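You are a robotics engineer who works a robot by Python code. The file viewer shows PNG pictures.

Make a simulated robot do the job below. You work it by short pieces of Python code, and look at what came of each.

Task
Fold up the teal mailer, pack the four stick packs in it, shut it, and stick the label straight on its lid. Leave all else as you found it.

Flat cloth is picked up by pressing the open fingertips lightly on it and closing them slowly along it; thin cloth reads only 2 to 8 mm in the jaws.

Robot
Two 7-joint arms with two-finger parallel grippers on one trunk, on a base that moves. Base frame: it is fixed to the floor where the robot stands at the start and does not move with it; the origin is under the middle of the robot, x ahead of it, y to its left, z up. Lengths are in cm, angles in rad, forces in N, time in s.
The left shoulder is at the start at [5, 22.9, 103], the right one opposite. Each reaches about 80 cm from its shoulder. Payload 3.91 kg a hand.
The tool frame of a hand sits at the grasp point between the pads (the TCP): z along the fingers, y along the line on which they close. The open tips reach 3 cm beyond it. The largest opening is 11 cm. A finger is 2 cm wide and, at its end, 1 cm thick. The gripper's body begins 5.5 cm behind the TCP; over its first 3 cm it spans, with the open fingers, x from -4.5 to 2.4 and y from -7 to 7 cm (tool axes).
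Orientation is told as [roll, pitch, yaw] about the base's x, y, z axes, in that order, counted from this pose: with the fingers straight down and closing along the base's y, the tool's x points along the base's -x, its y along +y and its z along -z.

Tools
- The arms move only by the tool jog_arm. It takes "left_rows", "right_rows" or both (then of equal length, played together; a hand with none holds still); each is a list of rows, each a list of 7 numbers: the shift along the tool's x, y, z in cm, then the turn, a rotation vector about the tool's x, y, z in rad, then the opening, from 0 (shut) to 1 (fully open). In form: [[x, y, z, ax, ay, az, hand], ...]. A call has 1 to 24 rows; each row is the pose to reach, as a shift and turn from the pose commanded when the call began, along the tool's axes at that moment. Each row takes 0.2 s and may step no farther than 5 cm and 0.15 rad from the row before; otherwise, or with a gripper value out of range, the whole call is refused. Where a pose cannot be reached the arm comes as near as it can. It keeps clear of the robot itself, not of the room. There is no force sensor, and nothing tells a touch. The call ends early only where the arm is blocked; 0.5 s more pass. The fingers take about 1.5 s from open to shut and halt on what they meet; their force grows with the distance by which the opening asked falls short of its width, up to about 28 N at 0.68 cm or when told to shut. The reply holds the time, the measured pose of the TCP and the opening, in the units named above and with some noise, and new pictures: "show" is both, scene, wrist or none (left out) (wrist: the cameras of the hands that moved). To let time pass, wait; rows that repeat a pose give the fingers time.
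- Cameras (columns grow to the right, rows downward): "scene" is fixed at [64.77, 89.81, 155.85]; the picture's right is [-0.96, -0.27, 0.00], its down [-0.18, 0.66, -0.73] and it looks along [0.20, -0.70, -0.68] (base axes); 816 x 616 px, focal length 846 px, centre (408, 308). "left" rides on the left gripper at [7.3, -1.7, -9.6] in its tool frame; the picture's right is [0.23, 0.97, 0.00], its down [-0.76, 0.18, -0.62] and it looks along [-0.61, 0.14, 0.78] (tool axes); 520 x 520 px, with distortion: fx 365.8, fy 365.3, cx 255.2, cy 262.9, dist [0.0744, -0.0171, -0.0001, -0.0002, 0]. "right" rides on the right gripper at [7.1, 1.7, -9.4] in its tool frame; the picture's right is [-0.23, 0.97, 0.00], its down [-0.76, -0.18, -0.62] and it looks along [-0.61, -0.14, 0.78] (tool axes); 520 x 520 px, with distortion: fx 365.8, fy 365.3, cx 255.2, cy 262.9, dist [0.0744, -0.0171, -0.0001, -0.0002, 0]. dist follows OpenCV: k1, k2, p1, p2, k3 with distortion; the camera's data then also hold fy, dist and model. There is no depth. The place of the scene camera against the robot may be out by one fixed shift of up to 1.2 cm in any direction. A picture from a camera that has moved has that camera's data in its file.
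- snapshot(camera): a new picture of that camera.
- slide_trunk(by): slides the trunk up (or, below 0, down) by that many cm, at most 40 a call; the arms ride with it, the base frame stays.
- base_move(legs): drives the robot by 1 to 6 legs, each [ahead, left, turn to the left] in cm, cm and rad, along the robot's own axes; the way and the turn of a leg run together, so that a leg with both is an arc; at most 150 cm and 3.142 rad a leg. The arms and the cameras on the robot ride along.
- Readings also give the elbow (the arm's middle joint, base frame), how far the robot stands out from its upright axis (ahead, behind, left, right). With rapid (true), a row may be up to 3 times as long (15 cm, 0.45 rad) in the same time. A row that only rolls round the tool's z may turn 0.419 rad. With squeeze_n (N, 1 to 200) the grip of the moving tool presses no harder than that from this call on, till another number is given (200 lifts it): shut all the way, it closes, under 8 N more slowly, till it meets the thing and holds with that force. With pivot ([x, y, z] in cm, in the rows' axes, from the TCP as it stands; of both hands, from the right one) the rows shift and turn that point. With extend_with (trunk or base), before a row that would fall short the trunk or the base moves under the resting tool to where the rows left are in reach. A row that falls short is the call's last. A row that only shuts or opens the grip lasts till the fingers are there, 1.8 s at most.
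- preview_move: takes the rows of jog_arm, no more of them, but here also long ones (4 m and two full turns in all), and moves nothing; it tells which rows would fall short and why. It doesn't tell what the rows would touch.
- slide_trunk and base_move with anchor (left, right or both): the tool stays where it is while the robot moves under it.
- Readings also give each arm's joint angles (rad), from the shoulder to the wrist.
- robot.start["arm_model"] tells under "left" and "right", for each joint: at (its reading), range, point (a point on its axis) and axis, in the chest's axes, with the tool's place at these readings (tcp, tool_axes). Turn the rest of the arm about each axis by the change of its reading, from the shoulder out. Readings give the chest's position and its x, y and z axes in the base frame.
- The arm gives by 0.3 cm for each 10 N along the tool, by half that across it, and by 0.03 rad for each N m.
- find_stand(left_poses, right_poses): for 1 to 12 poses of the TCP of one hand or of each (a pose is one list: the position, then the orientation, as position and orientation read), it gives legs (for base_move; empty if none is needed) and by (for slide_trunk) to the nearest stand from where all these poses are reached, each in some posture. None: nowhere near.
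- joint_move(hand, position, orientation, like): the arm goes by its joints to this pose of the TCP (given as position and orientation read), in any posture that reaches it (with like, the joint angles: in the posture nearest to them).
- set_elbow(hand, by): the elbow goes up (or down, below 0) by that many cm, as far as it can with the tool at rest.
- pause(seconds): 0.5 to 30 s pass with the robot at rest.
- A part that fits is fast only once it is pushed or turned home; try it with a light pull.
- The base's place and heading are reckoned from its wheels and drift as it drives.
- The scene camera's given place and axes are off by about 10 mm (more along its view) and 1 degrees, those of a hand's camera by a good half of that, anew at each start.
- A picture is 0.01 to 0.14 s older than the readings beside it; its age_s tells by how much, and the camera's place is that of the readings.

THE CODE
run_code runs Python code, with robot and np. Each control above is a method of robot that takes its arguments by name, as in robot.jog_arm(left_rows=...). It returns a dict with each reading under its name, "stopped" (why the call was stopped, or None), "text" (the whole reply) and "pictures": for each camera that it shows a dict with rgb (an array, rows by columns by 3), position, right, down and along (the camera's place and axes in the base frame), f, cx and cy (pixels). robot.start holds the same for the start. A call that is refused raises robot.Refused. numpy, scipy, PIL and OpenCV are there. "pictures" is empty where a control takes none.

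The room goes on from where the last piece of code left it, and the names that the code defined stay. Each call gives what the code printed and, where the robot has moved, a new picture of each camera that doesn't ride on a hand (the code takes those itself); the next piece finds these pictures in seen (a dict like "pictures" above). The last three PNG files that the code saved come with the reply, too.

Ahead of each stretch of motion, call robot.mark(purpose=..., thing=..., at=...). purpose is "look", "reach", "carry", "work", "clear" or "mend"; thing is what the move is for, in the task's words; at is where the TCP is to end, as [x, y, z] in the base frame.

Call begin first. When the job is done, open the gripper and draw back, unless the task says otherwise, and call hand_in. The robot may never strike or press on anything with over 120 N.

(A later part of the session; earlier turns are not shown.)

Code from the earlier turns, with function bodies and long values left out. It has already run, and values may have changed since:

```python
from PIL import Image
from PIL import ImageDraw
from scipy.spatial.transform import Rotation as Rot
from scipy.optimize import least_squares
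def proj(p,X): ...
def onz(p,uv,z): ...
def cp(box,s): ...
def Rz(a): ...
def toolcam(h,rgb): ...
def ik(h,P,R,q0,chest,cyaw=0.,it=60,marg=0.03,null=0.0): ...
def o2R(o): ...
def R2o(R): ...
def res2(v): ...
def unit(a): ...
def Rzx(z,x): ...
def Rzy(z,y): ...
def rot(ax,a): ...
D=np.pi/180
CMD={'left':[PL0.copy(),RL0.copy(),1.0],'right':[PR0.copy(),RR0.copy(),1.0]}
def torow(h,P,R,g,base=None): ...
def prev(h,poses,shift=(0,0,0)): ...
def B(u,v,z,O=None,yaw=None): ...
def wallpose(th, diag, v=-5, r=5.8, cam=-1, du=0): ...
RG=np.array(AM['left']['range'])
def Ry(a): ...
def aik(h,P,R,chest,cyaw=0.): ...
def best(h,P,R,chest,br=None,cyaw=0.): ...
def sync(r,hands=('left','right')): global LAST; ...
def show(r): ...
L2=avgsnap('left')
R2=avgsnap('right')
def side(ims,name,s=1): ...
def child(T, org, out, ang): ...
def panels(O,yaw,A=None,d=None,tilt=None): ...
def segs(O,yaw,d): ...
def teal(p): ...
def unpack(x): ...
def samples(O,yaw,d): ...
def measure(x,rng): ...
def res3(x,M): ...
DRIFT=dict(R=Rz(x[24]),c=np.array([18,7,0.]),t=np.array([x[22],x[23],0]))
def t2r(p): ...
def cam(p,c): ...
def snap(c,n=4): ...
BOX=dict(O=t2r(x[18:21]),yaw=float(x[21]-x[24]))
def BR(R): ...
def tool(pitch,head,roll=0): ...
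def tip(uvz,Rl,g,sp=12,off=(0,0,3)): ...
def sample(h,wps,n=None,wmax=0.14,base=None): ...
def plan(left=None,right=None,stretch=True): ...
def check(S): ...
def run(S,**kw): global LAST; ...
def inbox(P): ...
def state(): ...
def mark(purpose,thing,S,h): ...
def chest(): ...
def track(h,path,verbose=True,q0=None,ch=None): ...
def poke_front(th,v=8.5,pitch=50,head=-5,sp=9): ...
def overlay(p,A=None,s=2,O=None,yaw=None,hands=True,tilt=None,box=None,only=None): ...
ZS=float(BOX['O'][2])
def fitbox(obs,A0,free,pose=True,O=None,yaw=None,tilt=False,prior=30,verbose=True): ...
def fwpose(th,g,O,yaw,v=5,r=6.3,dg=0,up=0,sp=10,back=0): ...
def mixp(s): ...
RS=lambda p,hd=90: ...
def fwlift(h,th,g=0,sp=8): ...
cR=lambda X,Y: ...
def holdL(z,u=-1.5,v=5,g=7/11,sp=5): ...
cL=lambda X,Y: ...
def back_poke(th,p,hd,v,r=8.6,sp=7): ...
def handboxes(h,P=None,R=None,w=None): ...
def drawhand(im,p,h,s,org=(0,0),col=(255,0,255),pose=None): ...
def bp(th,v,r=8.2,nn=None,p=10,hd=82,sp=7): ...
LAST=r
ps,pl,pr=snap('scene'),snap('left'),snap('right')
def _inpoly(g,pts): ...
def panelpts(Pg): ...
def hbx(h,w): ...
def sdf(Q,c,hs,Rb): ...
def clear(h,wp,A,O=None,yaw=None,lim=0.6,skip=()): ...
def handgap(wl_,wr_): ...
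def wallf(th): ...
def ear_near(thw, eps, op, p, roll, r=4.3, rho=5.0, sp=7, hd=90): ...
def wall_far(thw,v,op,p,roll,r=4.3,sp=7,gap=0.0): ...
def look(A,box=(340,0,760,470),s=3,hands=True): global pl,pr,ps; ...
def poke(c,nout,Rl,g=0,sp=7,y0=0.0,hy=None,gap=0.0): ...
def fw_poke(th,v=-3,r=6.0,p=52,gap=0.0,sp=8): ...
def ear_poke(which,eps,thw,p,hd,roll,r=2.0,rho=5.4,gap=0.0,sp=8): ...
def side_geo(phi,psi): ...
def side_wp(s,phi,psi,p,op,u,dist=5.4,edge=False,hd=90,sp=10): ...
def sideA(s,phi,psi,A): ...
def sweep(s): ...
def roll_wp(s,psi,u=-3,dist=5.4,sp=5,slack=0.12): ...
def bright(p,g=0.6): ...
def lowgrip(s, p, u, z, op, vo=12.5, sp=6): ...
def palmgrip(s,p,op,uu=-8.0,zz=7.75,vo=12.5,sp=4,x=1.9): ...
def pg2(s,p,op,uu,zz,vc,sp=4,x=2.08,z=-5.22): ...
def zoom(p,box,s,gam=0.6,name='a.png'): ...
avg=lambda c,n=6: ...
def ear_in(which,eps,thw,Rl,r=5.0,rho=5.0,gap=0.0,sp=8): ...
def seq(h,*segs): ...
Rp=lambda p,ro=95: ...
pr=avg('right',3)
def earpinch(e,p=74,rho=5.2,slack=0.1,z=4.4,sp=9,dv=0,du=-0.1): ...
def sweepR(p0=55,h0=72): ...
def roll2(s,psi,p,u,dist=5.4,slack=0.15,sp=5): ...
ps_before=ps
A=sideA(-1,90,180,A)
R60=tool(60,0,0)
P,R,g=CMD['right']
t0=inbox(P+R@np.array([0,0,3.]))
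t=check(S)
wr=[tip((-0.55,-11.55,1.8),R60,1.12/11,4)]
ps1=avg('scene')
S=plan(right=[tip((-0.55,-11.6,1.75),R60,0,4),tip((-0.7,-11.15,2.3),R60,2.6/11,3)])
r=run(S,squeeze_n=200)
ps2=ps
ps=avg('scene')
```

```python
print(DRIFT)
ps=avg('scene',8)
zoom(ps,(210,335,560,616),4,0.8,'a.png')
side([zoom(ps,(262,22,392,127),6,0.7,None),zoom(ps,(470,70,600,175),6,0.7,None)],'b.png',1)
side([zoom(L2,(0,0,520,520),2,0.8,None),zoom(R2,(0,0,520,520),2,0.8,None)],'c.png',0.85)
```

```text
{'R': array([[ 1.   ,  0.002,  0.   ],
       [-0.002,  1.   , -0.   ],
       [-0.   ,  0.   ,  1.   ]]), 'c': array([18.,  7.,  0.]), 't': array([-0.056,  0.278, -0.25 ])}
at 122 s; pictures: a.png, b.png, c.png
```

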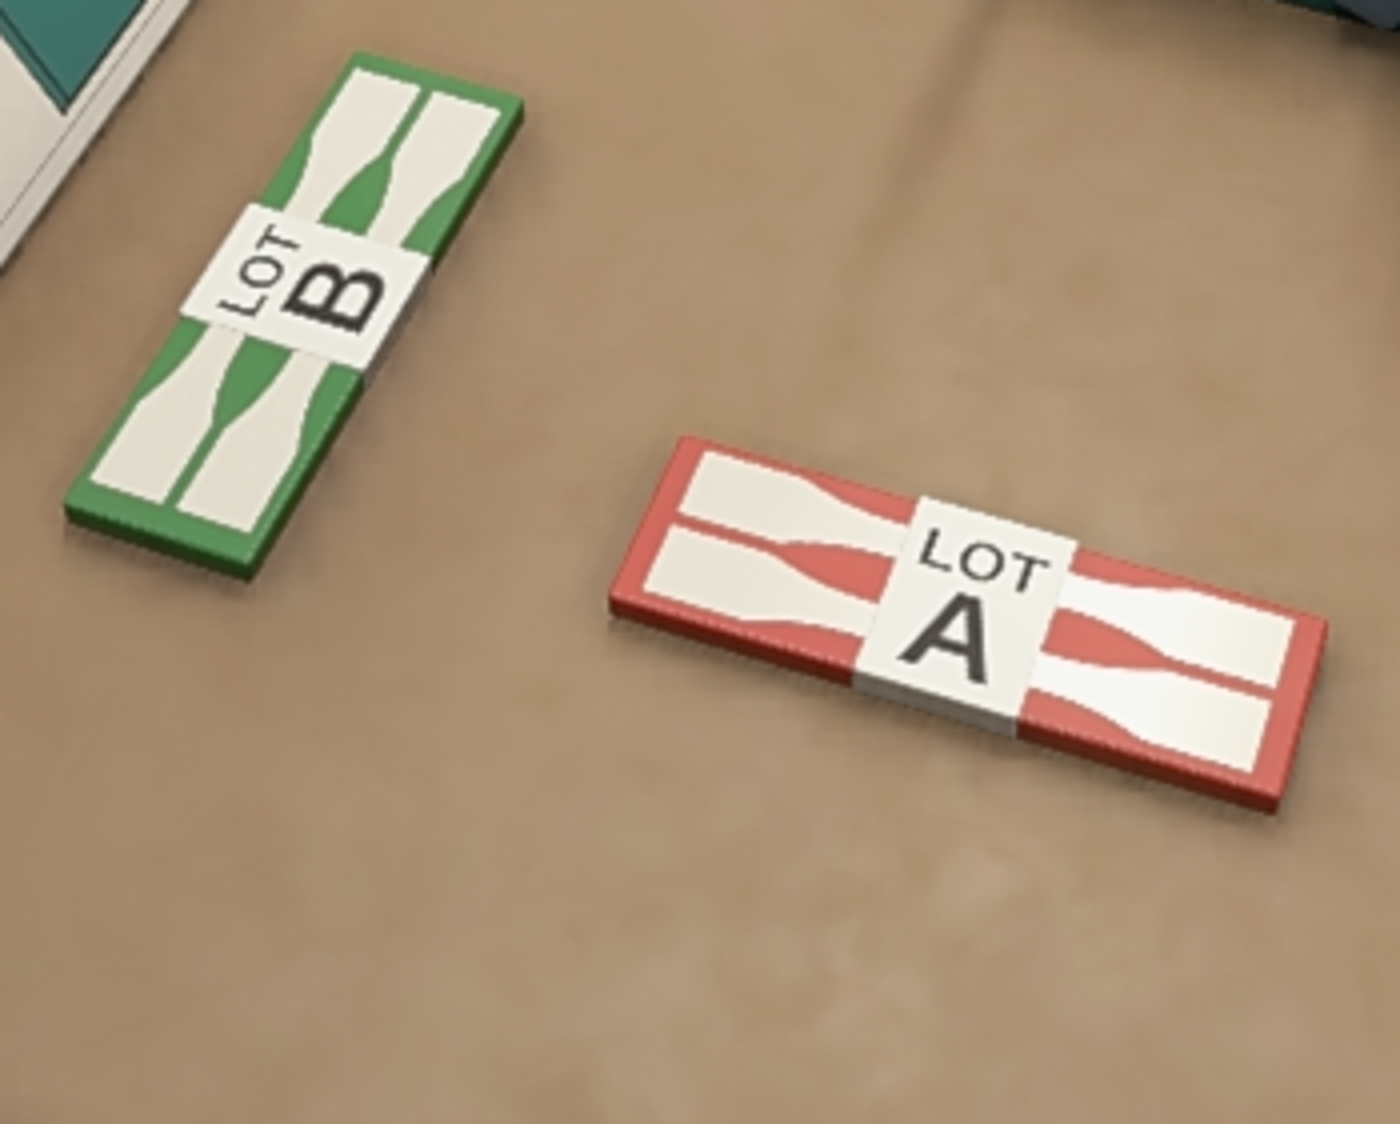

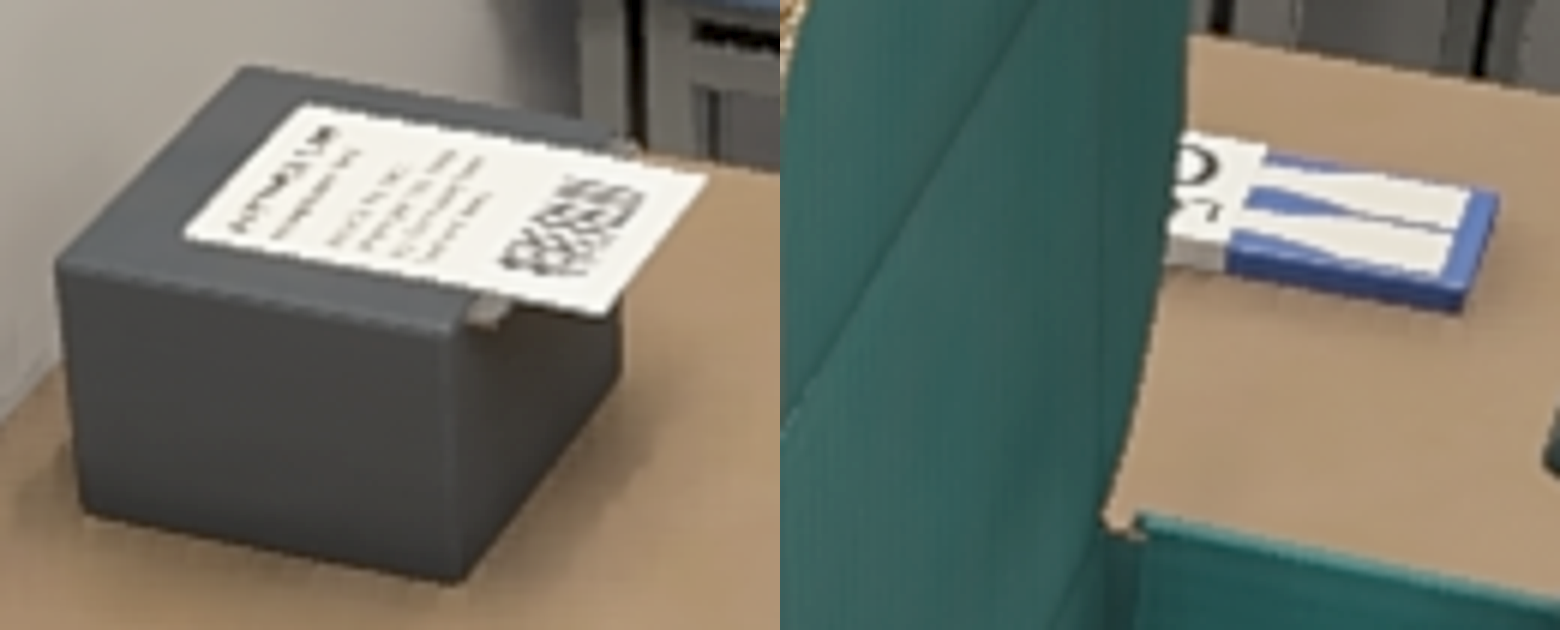

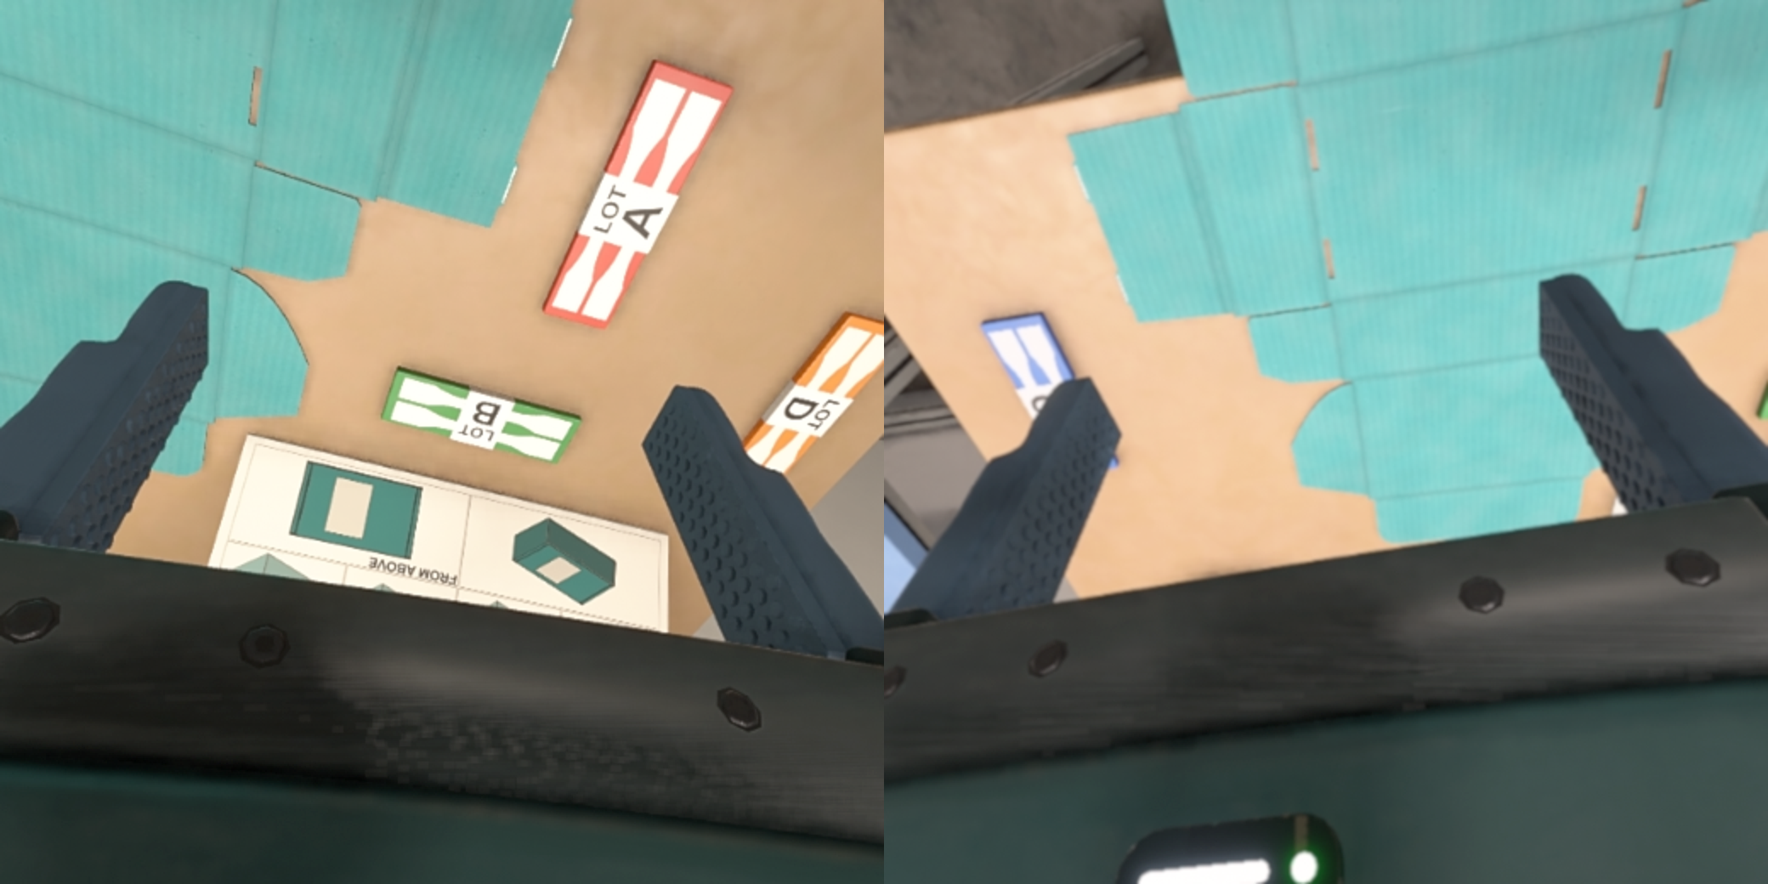

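```python
ca=cp((210,335),4); ZT=ZS-0.28
def vline(p,top,bot):
    b=onz(p,bot,ZT); f=lambda h:np.linalg.norm(proj(p,b+[0,0,h[0]])[0]-top); s=least_squares(f,[1.0]); return b,s.x[0],s.fun
print('A thick',vline(ps,ca(1280,795),ca(1277,815))[1],vline(ps,ca(610,595),ca(611,614))[1],'B',vline(ps,ca(250,563),ca(250,583))[1])
def rect(pts):
    pts=np.array(pts); c_=pts.mean(0); l=(pts[1]-pts[0]+pts[2]-pts[3])/2; w=(pts[3]-pts[0]+pts[2]-pts[1])/2
    print('centre',c_.round(2),'len %.2f wid %.2f'%(np.linalg.norm(l),np.linalg.norm(w)),'dir %.1f'%(np.arctan2(l[1],l[0])/D)); return c_,np.arctan2(l[1],l[0])
zt=ZT+0.8
PK={}
PK['A']=rect([onz(ps,ca(*q),zt) for q in ((1329,621),(683,435),(608,595),(1280,795))])
PK['B']=rect([onz(ps,ca(*q),zt) for q in ((525,98),(250,563),(65,503),(358,50))])
l2=cam(L2,'left'); cl=lambda X,Y:np.array([X/1.7-.5,Y/1.7-.5])
print('L2:'); rect([onz(l2,cl(*q),zt) for q in ((655,61),(544,312),(606,328),(733,88))]); rect([onz(l2,cl(*q),zt) for q in ((397,370),(581,417),(558,462),(381,418))])
print('D pts',[onz(l2,cl(*q),zt).round(1) for q in ((845,314),(746,452),(783,472),(884,365),(797,382),(856,399),(822,440),(767,420))], 'scene corner',onz(ps,(171,607),zt).round(1))
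r2=cam(R2,'right'); cr_=lambda X,Y:np.array([(X-884)/1.7-.5,Y/1.7-.5])
print('C pts',[onz(r2,cr_(*q),zt).round(1) for q in ((981,323),(1043,315),(1118,467))])
cb=cp((470,70),6); print([onz(ps,cb(X-780,Y),zt).round(1) for X,Y in ((1499,193),(1466,292),(1268,146),(1228,243))],onz(ps,(489,85),zt).round(1),onz(ps,(481,100),zt).round(1))
cd=cp((262,22),6)
b,h,f=vline(ps,cd(450,335),cd(462,585)); print('disp front-left',b.round(1),h,f)
b2,h2,f=vline(ps,cd(57,265),cd(82,513)); print('disp back-left',b2.round(1),h2,f)
print('label',[onz(ps,cd(*q),ZT+h+0.1).round(1) for q in ((604,316),(709,176),(305,103),(184,235))],'disp',[onz(ps,cd(*q),ZT+h).round(1) for q in ((450,335),(245,66),(57,265),(485,315))],onz(ps,cd(623,375),ZT).round(1))
```

```text
A thick 0.8488219186393443 0.7943492888476961 B 0.8080512548212354
centre [72.3  43.72 86.76] len 16.60 wid 5.08 dir -2.8
centre [91.31 39.04 86.76] len 16.58 wid 5.10 dir 85.8
L2:
centre [72.15 43.83 86.76] len 16.40 wid 5.11 dir -2.6
centre [90.9  39.13 86.76] len 16.43 wid 5.14 dir 86.5
D pts [array([75.4, 62.6, 86.8]), array([89. , 62.9, 86.8]), array([90.3, 67.3, 86.8]), array([78.6, 68.3, 86.8]), array([81.5, 62.8, 86.8]), array([81.9, 68.3, 86.8]), array([86.3, 68.3, 86.8]), array([85.5, 62.7, 86.8])] scene corner [92.3 62.5 86.8]
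C pts [array([ 68.8, -32.7,  86.8]), array([ 69.1, -27.6,  86.8]), array([ 85.6, -28.6,  86.8])]
[array([ 69.1, -33.2,  86.8]), array([ 69.2, -27.9,  86.8]), array([ 75.3, -33.8,  86.8]), array([ 75.5, -28.5,  86.8])] [ 85.5 -33.7  86.8] [ 85.7 -28.6  86.8]
disp front-left [105.9 -17.7  86. ] 7.10483138086632 [0.263]
disp back-left [116.7 -18.2  86. ] 7.099091414933134 [0.449]
label [array([102.4, -19.6,  93.2]), array([102.2, -27.6,  93.2]), array([113.8, -28.3,  93.2]), array([114.1, -20.5,  93.2])] disp [array([105.9, -17.8,  93.1]), array([116.2, -30.1,  93.1]), array([116.6, -18.2,  93.1]), array([105.4, -19. ,  93.1])] [105.4 -29.4  86. ]
at 122 s; pictures: none, as the robot has not moved
```

```python
PK={'A':(np.array([72.3,43.75]),-2.7),'B':(np.array([91.2,39.05]),86.0),'C':(np.array([77.3,-30.8]),-2.5),'D':(np.array([83.8,65.2]),0.0)}
def toolw(p,hd,roll=0): return tool(p,hd,roll)     # same formula, world frame
def wtip(xyz,R,g,sp=15,off=(0,0,3)): return (np.array(xyz,float)-R@np.array(off,float),R,g,sp)
def lidframe(al,lean=5):
    H=np.array([7.7+7.78*np.sin(lean*D),0,-0.14+7.78*np.cos(lean*D)])
    return H,np.array([-np.cos(al*D),0,np.sin(al*D)]),np.array([-np.sin(al*D),0,-np.cos(al*D)])
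def dustgrip(s,th,al,g,a=4.2,b=9.6,gam=30,lean=5,sp=10,back=0,dn=0):
    H,sh,xh=lidframe(al,lean); v=np.array([0,s,0.]); d=v*np.cos(th*D)+xh*np.sin(th*D); n=v*np.sin(th*D)-xh*np.cos(th*D)
    z=-(np.sin(gam*D)*d+np.cos(gam*D)*sh); x=-np.cos(gam*D)*d+np.sin(gam*D)*sh
    return tip(H+10.9*v+a*d+b*sh-back*z+dn*n,Rzx(z,x),g,sp)
def tuckgrip(th,al,g,v=2,cam=-1,a=2.0,lean=5,sp=10,back=0):
    H,sh,xh=lidframe(al,lean); d=sh*np.cos(th*D)+xh*np.sin(th*D)
    return tip(H+15.05*sh+np.array([0,v,0])+(a+back)*d,Rzx(-d,np.array([0,cam,0.])),g,sp)
print(RG.T)
BOX0=dict(BOX); dx=11; BOX['O']=BOX0['O']+np.array([dx,0,0])
for cz in (121.4,113):
  ch=[18.15+dx,6.95,cz]; print('chest z',cz)
  L=[('A',wtip([72.3,43.7,86.1],tool(90,0),0)),('B cam+y',wtip([91.2,39,86.1],tool(90,-94),0)),('B cam-y',wtip([91.2,39,86.1],tool(90,86),0)),('D',wtip([83.8,65.2,86.1],tool(90,0),0)),('D70',wtip([83.8,65.2,86.1],tool(70,0),0)),('D78',wtip([83.8,65.2,86.1],tool(78,0),0)),
   ('place cam+v',tip((0,0,0.2),tool(90,-90),0)),('place cam-v',tip((0,0,0.2),tool(90,90),0))]+[(f'dust {t} {a}',dustgrip(1,t,a,0)) for t,a in ((0,95),(45,95),(92,95),(92,65),(92,37))]+[(f'tuck {t}',tuckgrip(t,95,0,v=-2,cam=1)) for t in (0,60,90,115)]
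  for n,w in L: print('  L',n,best('left',w[0],w[1],ch))
  L=[('C',wtip([77.3,-30.8,86.1],tool(90,0),0)),('place cam+v',tip((0,0,0.2),tool(90,-90),0)),('place cam-v',tip((0,0,0.2),tool(90,90),0))]+[(f'dust {t} {a}',dustgrip(-1,t,a,0)) for t,a in ((0,95),(45,95),(92,95),(92,65),(92,37))]+[(f'tuck {t} cam{c_}',tuckgrip(t,95,0,cam=c_)) for c_ in (-1,1) for t in (0,60,90,115)]+[(f'label {ro}',wtip([104.5,-23.6,93.1],tool(5,-3,ro),0)) for ro in (90,-90)]
  for n,w in L: print('  R',n,best('right',w[0],w[1],ch))
BOX.update(BOX0)
```

```text
[[-1.152 -0.401 -2.566  0.035 -2.862 -2.007 -3.002]
 [ 2.967  2.566  2.566  2.513  2.862  2.007  3.002]]
chest z 121.4
  L A  0.77[0.7,2.1]  0.45[0.7,2.1]
  L B cam+y  0.59[-0.3,2.4]  0.59[0.3,2.4]
  L B cam-y  0.59[-0.3,2.4]  0.59[0.3,2.4]
  L D -0.13[       ] -0.13[       ]
  L D70  0.84[-0.3,2.4]  0.34[0.2,2.4]
  L D78  0.64[-0.3,2.4]  0.34[0.3,2.4]
  L place cam+v  0.61[-0.1,2.5]  0.43[0.3,2.5]
  L place cam-v  0.43[-0.1,2.5]  0.61[0.3,2.5]
  L dust 0 95  0.56[0.4,2.3]  0.60[0.4,2.4]
  L dust 45 95  0.13[0.3,2.4]  0.87[0.3,2.4]
  L dust 92 95  0.72[0.7,2.5]  0.72[0.7,2.5]
  L dust 92 65  0.28[0.0,2.4]  0.19[-0.3,2.4]
  L dust 92 37  0.36[-0.3,2.2]  0.36[-0.3,2.1]
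  L tuck 0 -0.08[       ] -0.08[       ]
  L tuck 60  0.67[0.1,2.5]  0.26[0.1,2.5]
  L tuck 90  0.62[-0.2,2.5]  0.39[-0.2,2.5]
  L tuck 115  0.67[-0.3,2.4]  0.29[1.3,2.1]
  R C  0.76[0.5,2.3]  0.33[0.8,2.3]
  R place cam+v  0.33[0.0,2.5]  0.51[0.3,2.5]
  R place cam-v  0.51[0.0,2.5]  0.33[0.3,2.5]
  R dust 0 95  0.69[0.4,2.3]  0.72[0.4,2.4]
  R dust 45 95  0.10[1.1,2.0]  0.81[0.3,2.4]
  R dust 92 95  0.69[0.9,2.5]  0.69[0.9,2.5]
  R dust 92 65  0.32[-0.3,2.5]  0.32[-0.3,2.5]
  R dust 92 37  0.42[-0.3,2.3]  0.42[-0.3,1.7]
  R tuck 0 cam-1 -0.18[       ] -0.18[       ]
  R tuck 60 cam-1  0.54[0.2,2.5]  0.30[0.2,2.5]
  R tuck 90 cam-1  0.49[-0.1,2.5]  0.37[-0.1,2.5]
  R tuck 115 cam-1  0.52[-0.2,2.4]  0.22[1.4,1.9]
  R tuck 0 cam1 -0.18[       ] -0.18[       ]
  R tuck 60 cam1  0.30[0.2,2.5]  0.52[0.2,2.5]
  R tuck 90 cam1  0.37[-0.1,2.5]  0.40[-0.1,2.5]
  R tuck 115 cam1  0.22[1.4,2.4]  0.52[-0.2,1.9]
  R label 90  0.70[-0.3,2.4]  0.71[-0.3,2.4]
  R label -90  0.96[-0.3,2.4]  0.54[-0.3,2.4]
chest z 113
  L A  0.64[1.0,2.0]  0.44[1.0,2.0]
  L B cam+y  0.61[-0.3,2.4]  0.61[0.3,2.4]
  L B cam-y  0.61[-0.3,2.4]  0.61[0.3,2.4]
  L D -0.00[       ] -0.00[       ]
  L D70  0.92[-0.3,2.2]  0.31[0.2,2.2]
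  L D78  0.79[-0.3,2.3]  0.30[0.3,2.3]
  L place cam+v  0.62[0.8,2.5]  0.41[0.8,2.5]
  L place cam-v  0.41[0.8,2.5]  0.62[0.8,2.5]
  L dust 0 95  0.45[0.7,2.3]  0.49[0.7,2.4]
  L dust 45 95  0.16[2.0,2.4]  0.79[0.6,2.4]
  L dust 92 95  0.67[1.0,2.5]  0.67[1.0,2.5]
  L dust 92 65  0.24[0.1,2.5]  0.24[-0.2,2.5]
  L dust 92 37  0.16[-0.2,2.3]  0.16[-0.3,1.7]
  L tuck 0 -0.29[       ] -0.29[       ]
  L tuck 60  0.68[0.2,2.5]  0.27[1.0,2.5]
  L tuck 90  0.54[0.0,2.5]  0.26[0.0,2.5]
  L tuck 115  0.68[-0.2,2.5]  0.35[-0.2,2.0]
  R C  0.64[0.9,2.1]  0.34[0.9,2.1]
  R place cam+v  0.30[0.8,2.5]  0.53[0.8,2.5]
  R place cam-v  0.53[0.8,2.5]  0.30[0.8,2.5]
  R dust 0 95  0.57[0.6,2.3]  0.62[0.6,2.4]
  R dust 45 95  0.09[1.0,1.7]  0.81[0.6,2.4]
  R dust 92 95  0.65[1.1,2.5]  0.65[1.1,2.5]
  R dust 92 65  0.28[-0.1,2.5]  0.28[-0.1,2.5]
  R dust 92 37  0.23[-0.3,2.5]  0.23[-0.3,2.5]
  R tuck 0 cam-1 -0.38[       ] -0.38[       ]
  R tuck 60 cam-1  0.54[0.3,2.5]  0.19[1.0,2.5]
  R tuck 90 cam-1  0.41[0.1,2.5]  0.32[0.1,2.5]
  R tuck 115 cam-1  0.53[-0.1,2.5]  0.26[-0.1,1.8]
  R tuck 0 cam1 -0.38[       ] -0.38[       ]
  R tuck 60 cam1  0.19[0.3,2.5]  0.54[1.0,2.5]
  R tuck 90 cam1  0.40[0.1,2.5]  0.32[0.1,2.5]
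  R tuck 115 cam1  0.26[-0.1,2.5]  0.53[-0.1,1.8]
  R label 90  0.77[-0.3,2.4]  0.20[-0.3,2.4]
  R label -90  1.12[-0.3,2.4]  0.20[-0.3,2.4]
at 122 s; pictures: none, as the robot has not moved
```

```python
def tw(p,hd,roll=0): return tool(p,hd,roll)
P,R,g=CMD['right']; z_=R[:,2]
wr=[(P-8.0*z_,R,3.2/11,14),wtip([64.5,-13,99],tw(75,-3),0.5,20),wtip([66.3,-30.8,97],tw(90,-2.5),7.5/11,20)]
P,R,g=CMD['left']; wl=[(P,R,0,3,0.8),(P+np.array([0,0,0.8]),R,0,2)]
S=plan(left=wl,right=wr,stretch=False); t=check(S); assert 'every row' in t; track('right',S['right'])
for w in S['right'][:6]: print(clear('right',w,A))
mark('clear','teal mailer',S,'right'); r=run(S)
ps0=avg('scene'); st0=r
robot.mark(purpose='carry',thing='teal mailer, to where the packs are in reach',at=[round(float(a),1) for a in CMD['left'][0]+[11,0,0]])
r=robot.base_move(legs=[[11,0,0]]); print(r['text']); Lb=CMD['left'][:]; Rb_=CMD['right'][:]
```

```text
11 rows; every row is in reach
right min margin 0.35 at row 3/11 [ 1.53  0.58 -1.78  2.17 -2.25  1.47 -1.4 ] max step 0.18 end [ 1.62  1.11 -1.72  1.59 -1.55  1.47 -2.62] psi 1.7
tip-/eFR 0.5, fin-/eFR 0.5, tip-/oR 0.2, fin-/oR 0.2, tip-/sR 0.5, fin-/sR 0.3
tip-/oR 0.3, tip-/sR 0.4




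left tip(box) [-1.91 11.78  1.62] err [0.18 0.12 0.02] [-0.     0.004 -0.002] w 0.89 q [ 1.5   0.67 -1.92  1.94  0.95 -1.12  1.39]
right tip(box) [  1.7  -39.35  10.96] err [0.36 0.   0.2 ] [ 0.004 -0.004 -0.004] w 7.45 q [ 1.63  1.1  -1.71  1.58 -1.54  1.48 -2.62]
t 124.4 chest [18.11, 7.0, 121.26]
clock: 125.9
left_position: [75.99, 20.65, 90.61]
left_orientation: [0.001, -0.401, -0.082]
left_gripper_width: 0.89
left_joint angles: [1.501, 0.672, -1.923, 1.936, 0.946, -1.117, 1.389]
left_elbow: [59.55, 47.75, 119.06]
right_position: [77.51, -30.57, 100.16]
right_orientation: [0.001, -0.002, -0.046]
right_gripper_width: 7.45
right_joint angles: [1.63, 1.103, -1.716, 1.58, -1.545, 1.475, -2.618]
right_elbow: [49.96, -42.9, 121.85]
trunk travel left (down, up): [-43.2, 7.1]
robot x, y, heading: [29.17, 6.87, 0.003]
stands out: [52.9, 29.5, 47.4, 55.9]
chest position: [29.22, 7.03, 121.2]
chest axes: [[1.0, 0.0037, -0.0007], [-0.0037, 1.0, 0.0], [0.0007, 0.0, 1.0]]
at 126 s; pictures: scene
```

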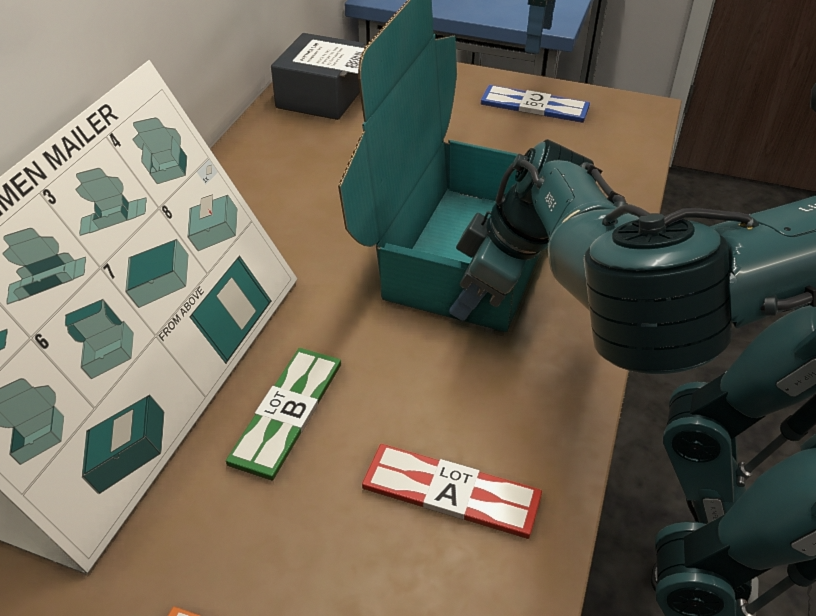

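```python
def resync(r,r0,old):
    global LAST
    LAST=r
    for h in old:
        dR=o2R(r[h+'_orientation'])@o2R(r0[h+'_orientation']).T
        CMD[h]=[np.array(r[h+'_position'])-dR@(np.array(r0[h+'_position'])-old[h][0]),dR@old[h][1],old[h][2]]
resync(r,st0,{'left':Lb,'right':Rb_})
dP=np.array(r['left_position'])-np.array(st0['left_position']); print(dP)
BOX['O']=BOX['O']+np.array([dP[0],dP[1],0]); print(BOX); state()
look(A,box=(320,0,620,350),s=4)
im=Image.fromarray(pr['rgb']).resize((1040,1040),Image.BICUBIC); d=ImageDraw.Draw(im)
def packpts(k,z=None):
    c_,a=PK[k]; z=ZT+0.8 if z is None else z; Q=Rz(a*D)
    return np.array([Q@[x,y,0]+[c_[0],c_[1],z] for x,y in ((-8.27,-2.55),(8.27,-2.55),(8.27,2.55),(-8.27,2.55))])
def drawpack(p,ks,s=2):
    im=Image.fromarray(p['rgb']).resize((520*s,520*s),Image.BICUBIC); d=ImageDraw.Draw(im)
    for k in ks:
        uv=(proj(p,packpts(k))+0.5)*s; d.line([tuple(x) for x in uv]+[tuple(uv[0])],fill=(255,0,255))
    return im
drawpack(pr,'C').save('b.png')
```

```text
[10.82  0.08 -0.01]
{'O': array([78.308,  8.666, 86.24 ]), 'yaw': -0.064}
left tip(box) [-1.91 11.79  1.61] err [0.18 0.12 0.02] [-0.     0.004 -0.002] w 0.89 q [ 1.5   0.67 -1.92  1.94  0.95 -1.12  1.39]
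right tip(box) [  1.72 -39.2   10.92] err [0.36 0.   0.2 ] [ 0.004 -0.004 -0.004] w 7.45 q [ 1.63  1.1  -1.72  1.58 -1.54  1.48 -2.62]
t 125.9 chest [29.22, 7.03, 121.2]
at 126 s; pictures: a.png, b.png
```

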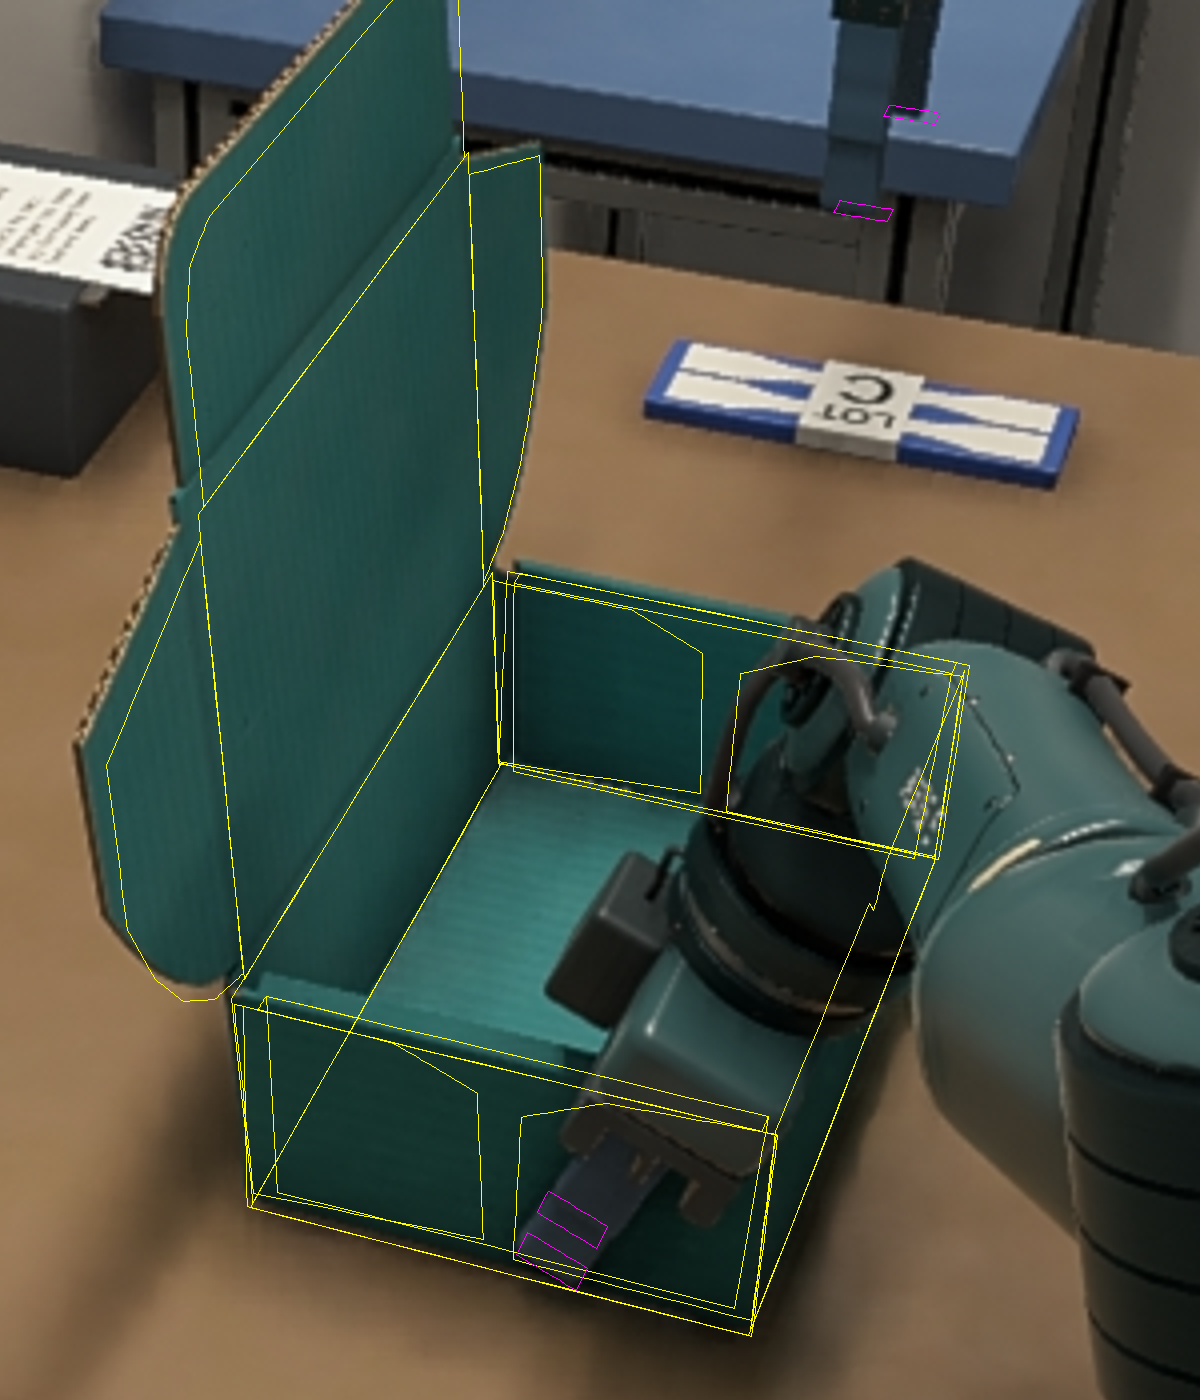

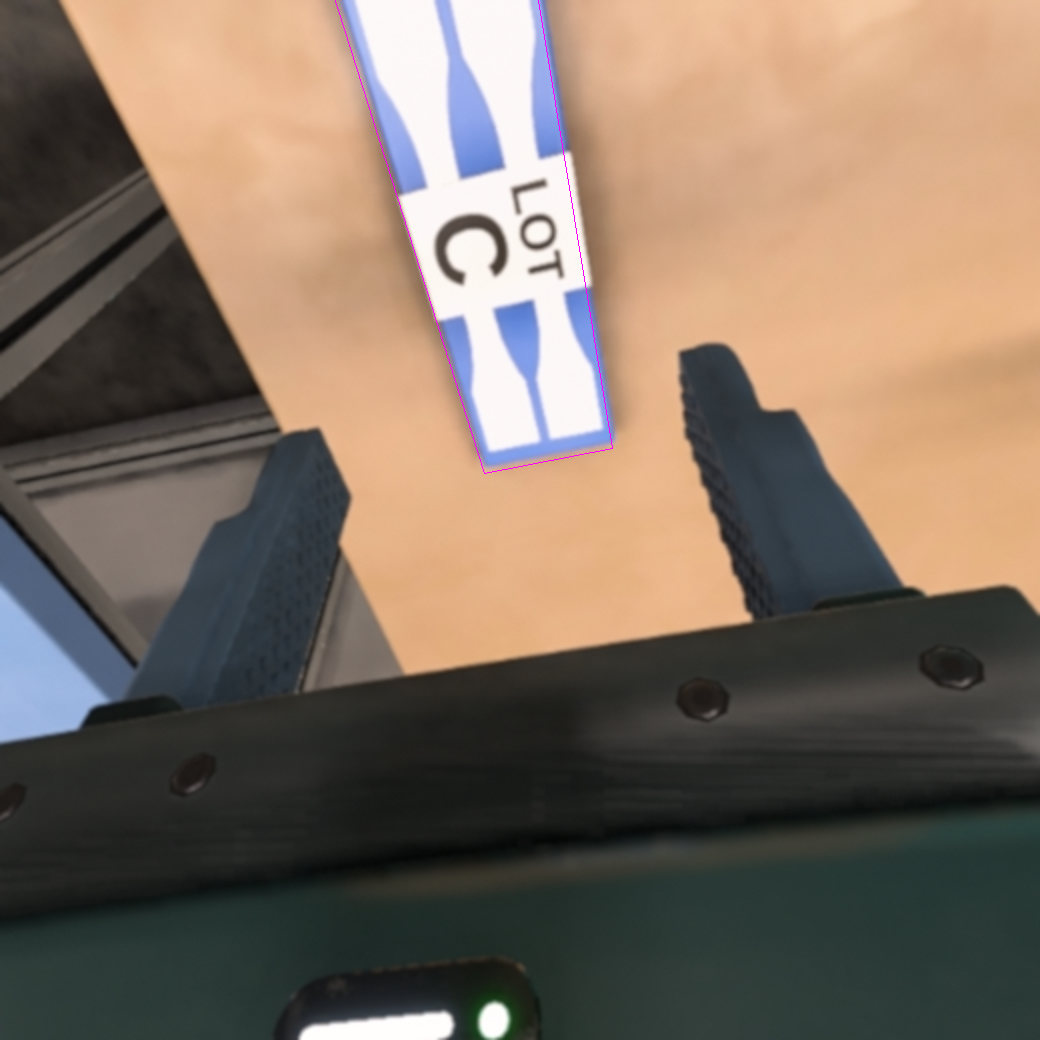

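```python
P,R,g=CMD['left']; dn=np.array([0,0,-0.5]); yv=R[:,1]
t0=inbox(P+R@np.array([0,0,3.])); print(t0.round(2))
Rl=BR(np.eye(3)).T@R
wl=[(P+dn,R,0,2),tip((t0[0],t0[1]-0.55,1.7),Rl,2.7/11,4),tip((-1.5,t0[1]-0.8,4.6),tool(88,-1),3.4/11,8)]
Rc=tw(90,-2.5); wr=[wtip([76.9,-30.65,ZT+2.5],Rc,7.2/11,14),wtip([76.9,-30.65,ZT+0.05],Rc,6.8/11,6)]
S=plan(left=wl,right=wr); t=check(S); assert 'every row' in t
mark('reach','stick pack C',S,'right'); r=run(S)
print('right tip z above table',r['right_position'][2]-3-ZT)
look(A,box=(320,0,620,350),s=4); side([zoom(pl,(0,0,520,400),2,0.7,None),drawpack(pr,'C').crop((0,0,1040,800))],'b.png',0.85)
```

```text
[-2.07 11.66  1.59]
6 rows; every row is in reach
left tip(box) [-1.39 10.96  4.6 ] err [0.12 0.09 0.  ] [0.001 0.002 0.   ] w 3.29 q [ 1.55  0.55 -1.81  1.63  1.51 -1.31  1.01]
right tip(box) [  1.66 -39.27   0.04] err [0.53 0.01 0.27] [ 0.005 -0.008 -0.003] w 6.82 q [ 1.41  1.05 -1.76  1.5  -1.63  1.23 -2.63]
t 127.9 chest [29.21, 7.04, 121.2]
right tip z above table 0.32018292621428657
at 128 s; pictures: scene, a.png, b.png
```

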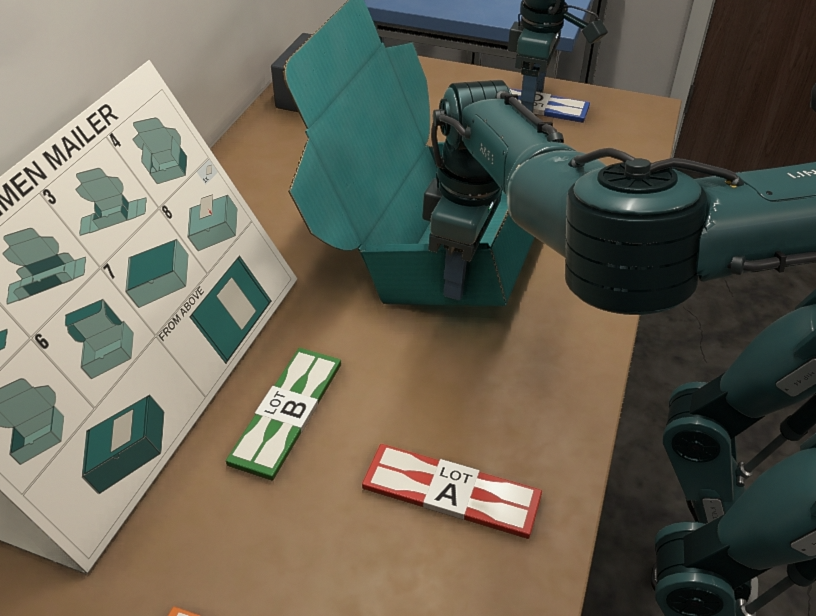

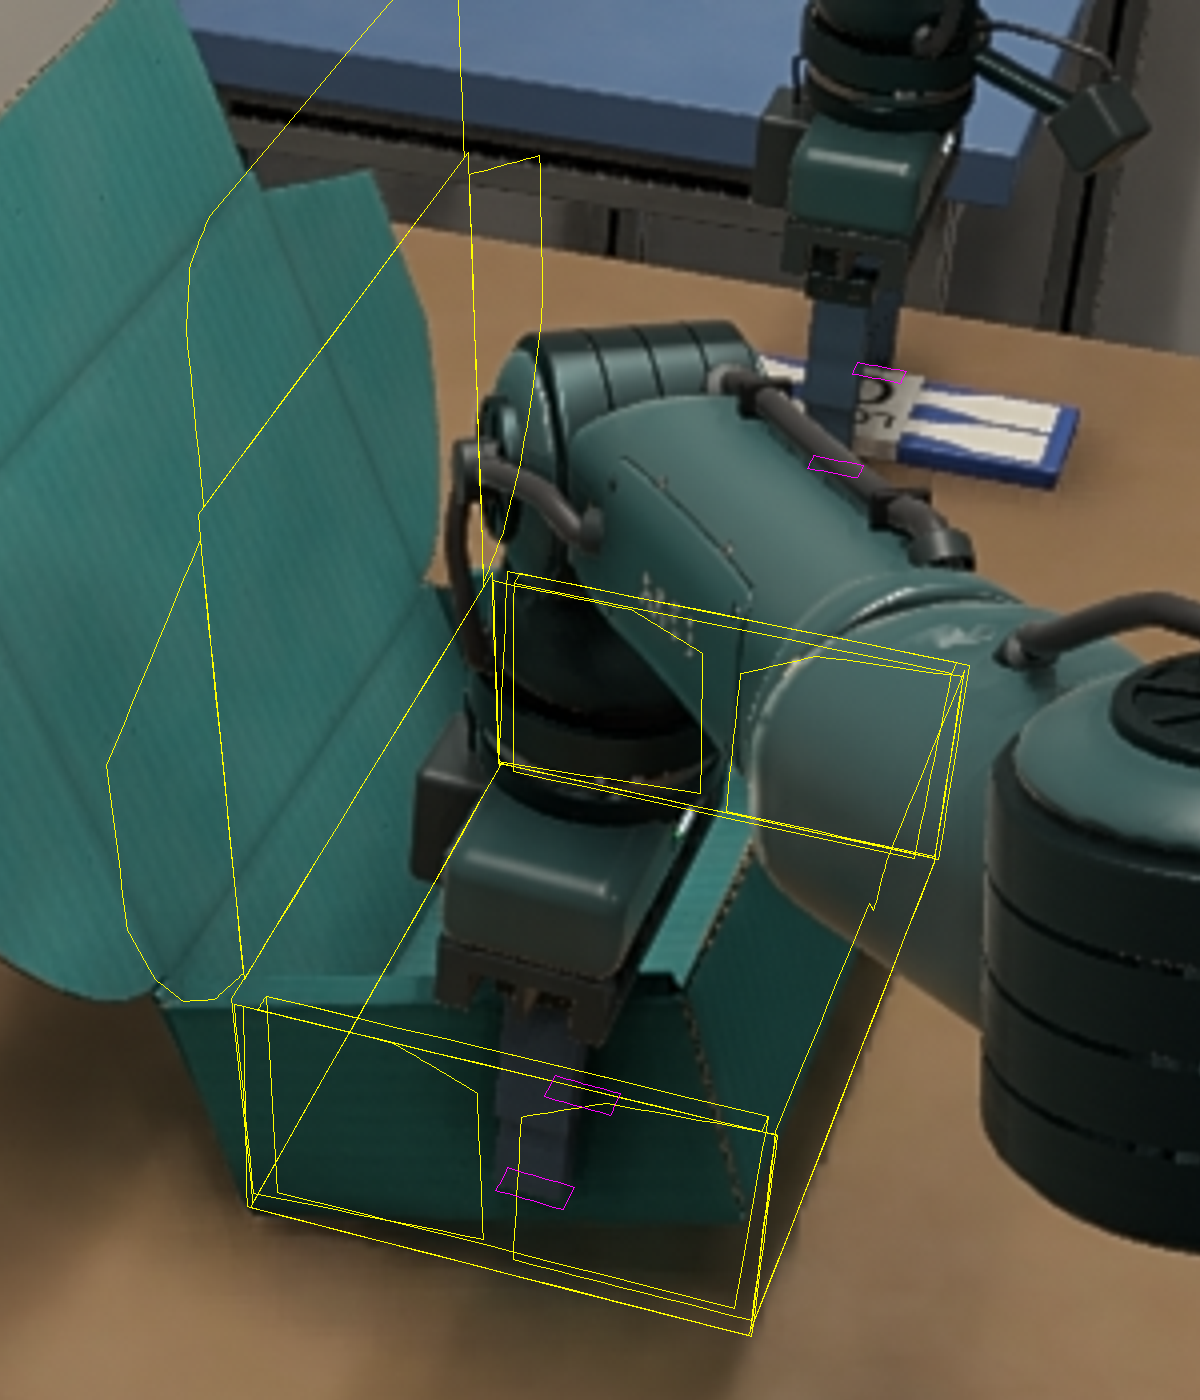

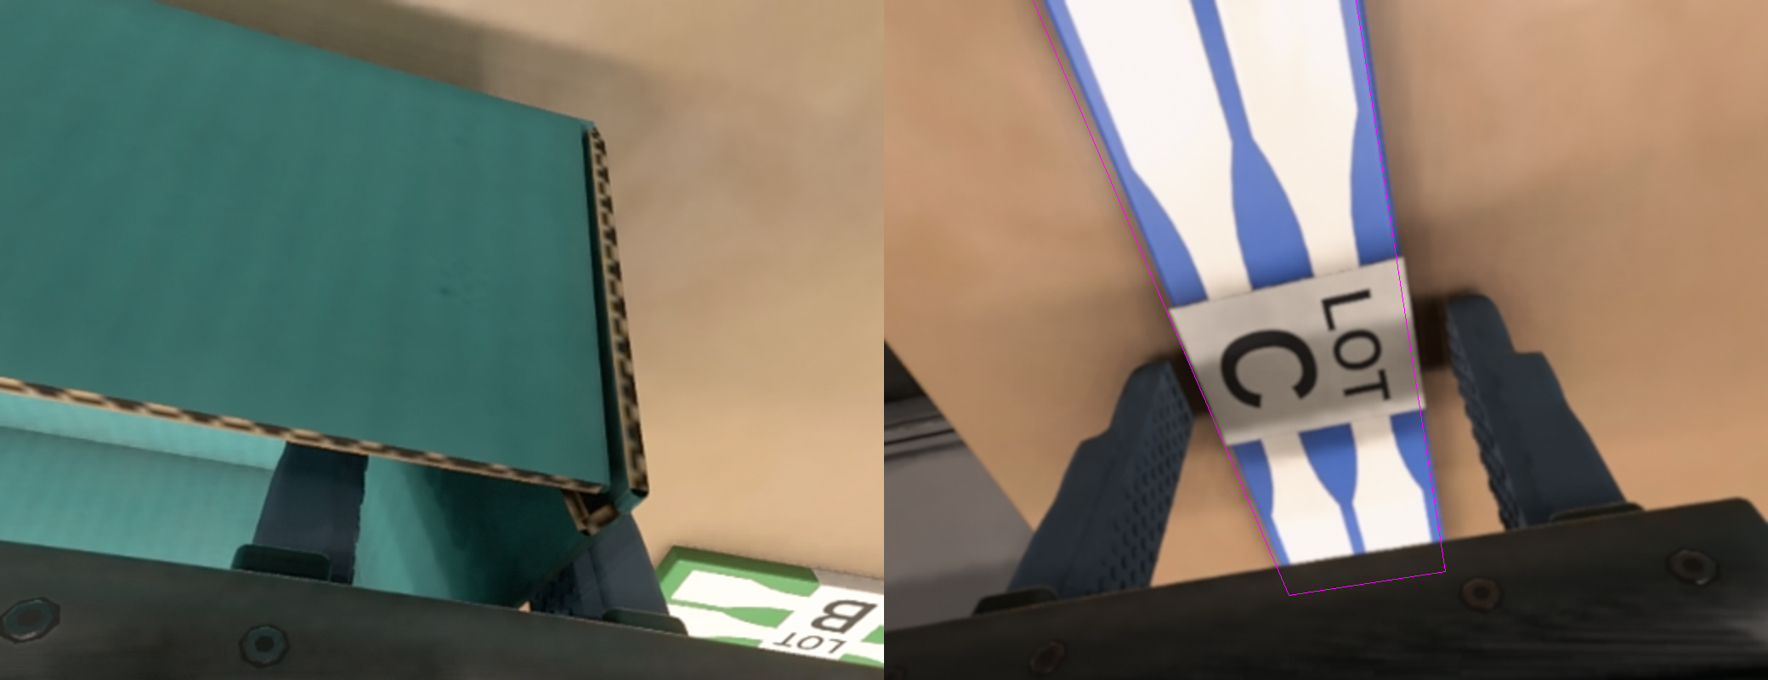

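```python
c4=cp((320,0),4)
obs=[(ps,'fl',(7.8,12.2,-0.2),c4(255,1213)),(ps,'fl',(-7.8,12.2,-0.2),c4(745,1222)),(ps,'oL',(7.7,-7.8,-0.14),c4(168,1005)),(ps,'oL',(7.7,7.8,-0.14),c4(680,992)),(ps,'Bk',(7.78,-11.3),c4(425,583)),(ps,'dR',5,c4(372,172)),
(pl,'oL',(7.78,7.8),np.array([640/1.7,492/1.7])),(pl,'oL',(0.1,7.8),np.array([597/1.7,128/1.7]))]
W,T,Pg=panels(BOX['O'],BOX['yaw'],A); print(inbox(T['Bk'][0]@[7.78,-11.3,0]+T['Bk'][1]).round(1))
o,y,A1,tl=fitbox(obs,A,['Bk'],tilt=True)
W,T,Pg=panels(o,y,A1,tilt=tl); print([(x-[0,0,ZS]).round(2) for x in W['fl']])
P=np.array(LAST['left_position']); R=o2R(LAST['left_orientation']); Rf=T['fl'][0]
print('tip in box',(Rf.T@(P+R@[0,0,3]-o)).round(2),'z axis',(Rf.T@R[:,2]).round(3),'y',(Rf.T@R[:,1]).round(3))
```

```text
[  8.2 -11.3   7.8]
O [78.42  9.02 88.62] yaw -0.075 {'Bk': 84.1} tilt [ 0.2 16.5] res [2.2 2.8 0.7 3.6 0.3 1.4 0.7 0.6]
[array([70.15, -2.47,  4.53]), array([84.87, -3.56,  0.15]), array([86.68, 20.51,  0.22]), array([71.96, 21.61,  4.6 ])]
tip in box [-2.15 10.59  1.65] z axis [ 0.316 -0.002 -0.949] y [ 0.006  1.    -0.   ]
at 128 s; pictures: none, as the robot has not moved
```

```python
BOX['O']=np.array([78.1,9.05,ZS]); BOX['yaw']=-0.075
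P,R,g=CMD['left']; piv=B(7.84,11,-0.28); ax=BR(np.eye(3))[:,1]
wl=[]
for a in (6,12,16.8):
    Q=Rot.from_rotvec(-ax*a*D).as_matrix(); wl.append((piv+Q@(P-piv),Q@R,g,7))
P2,R2_=wl[-1][:2]; t0=inbox(P2+R2_@[0,0,3.]); print(t0.round(2),(BR(np.eye(3)).T@R2_[:,2]).round(3))
R70=tool(70.5,0,0)
wl+=[tip((t0[0],t0[1],1.0),R70,g,3),tip((t0[0],t0[1]+0.6,1.15),R70,2.1/11,3),tip((t0[0],t0[1]+1.15,1.3),R70,1.0/11,3)]
wl.append((wl[-1][0],wl[-1][1],0,3,0.4))
P,R,g=CMD['right']; wr=[(P+np.array([-0.2,0,-0.15]),R,g,3,0.2),(P+np.array([-0.2,0,-0.15]),R,4.0/11,3,0.5)]
S=plan(left=wl,right=wr,stretch=False); t=check(S); assert 'every row' in t
mark('mend','teal mailer: set down, left inner wall',S,'left'); r=run(S)
look(A,box=(320,0,620,350),s=4); side([overlay(pl,A).resize((1040,1040)).crop((0,0,1040,800)),drawpack(pr,'C').crop((0,0,1040,800))],'b.png',0.85)
```

```text
[-2.4  10.48  1.73] [ 0.322 -0.    -0.947]
8 rows; every row is in reach
left tip(box) [-2.33 11.68  1.36] err [0.09 0.05 0.07] [ 0.001  0.007 -0.008] w 0.88 q [ 1.52  0.67 -1.93  1.9   1.04 -1.12  1.33]
right tip(box) [  2.2  -39.66  -0.13] err [ 0.6  -0.03  0.25] [ 0.005 -0.008 -0.003] w 5.1 q [ 1.41  1.06 -1.76  1.51 -1.63  1.22 -2.62]
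t 134.7 chest [29.22, 7.03, 121.18]
at 135 s; pictures: scene, a.png, b.png
```

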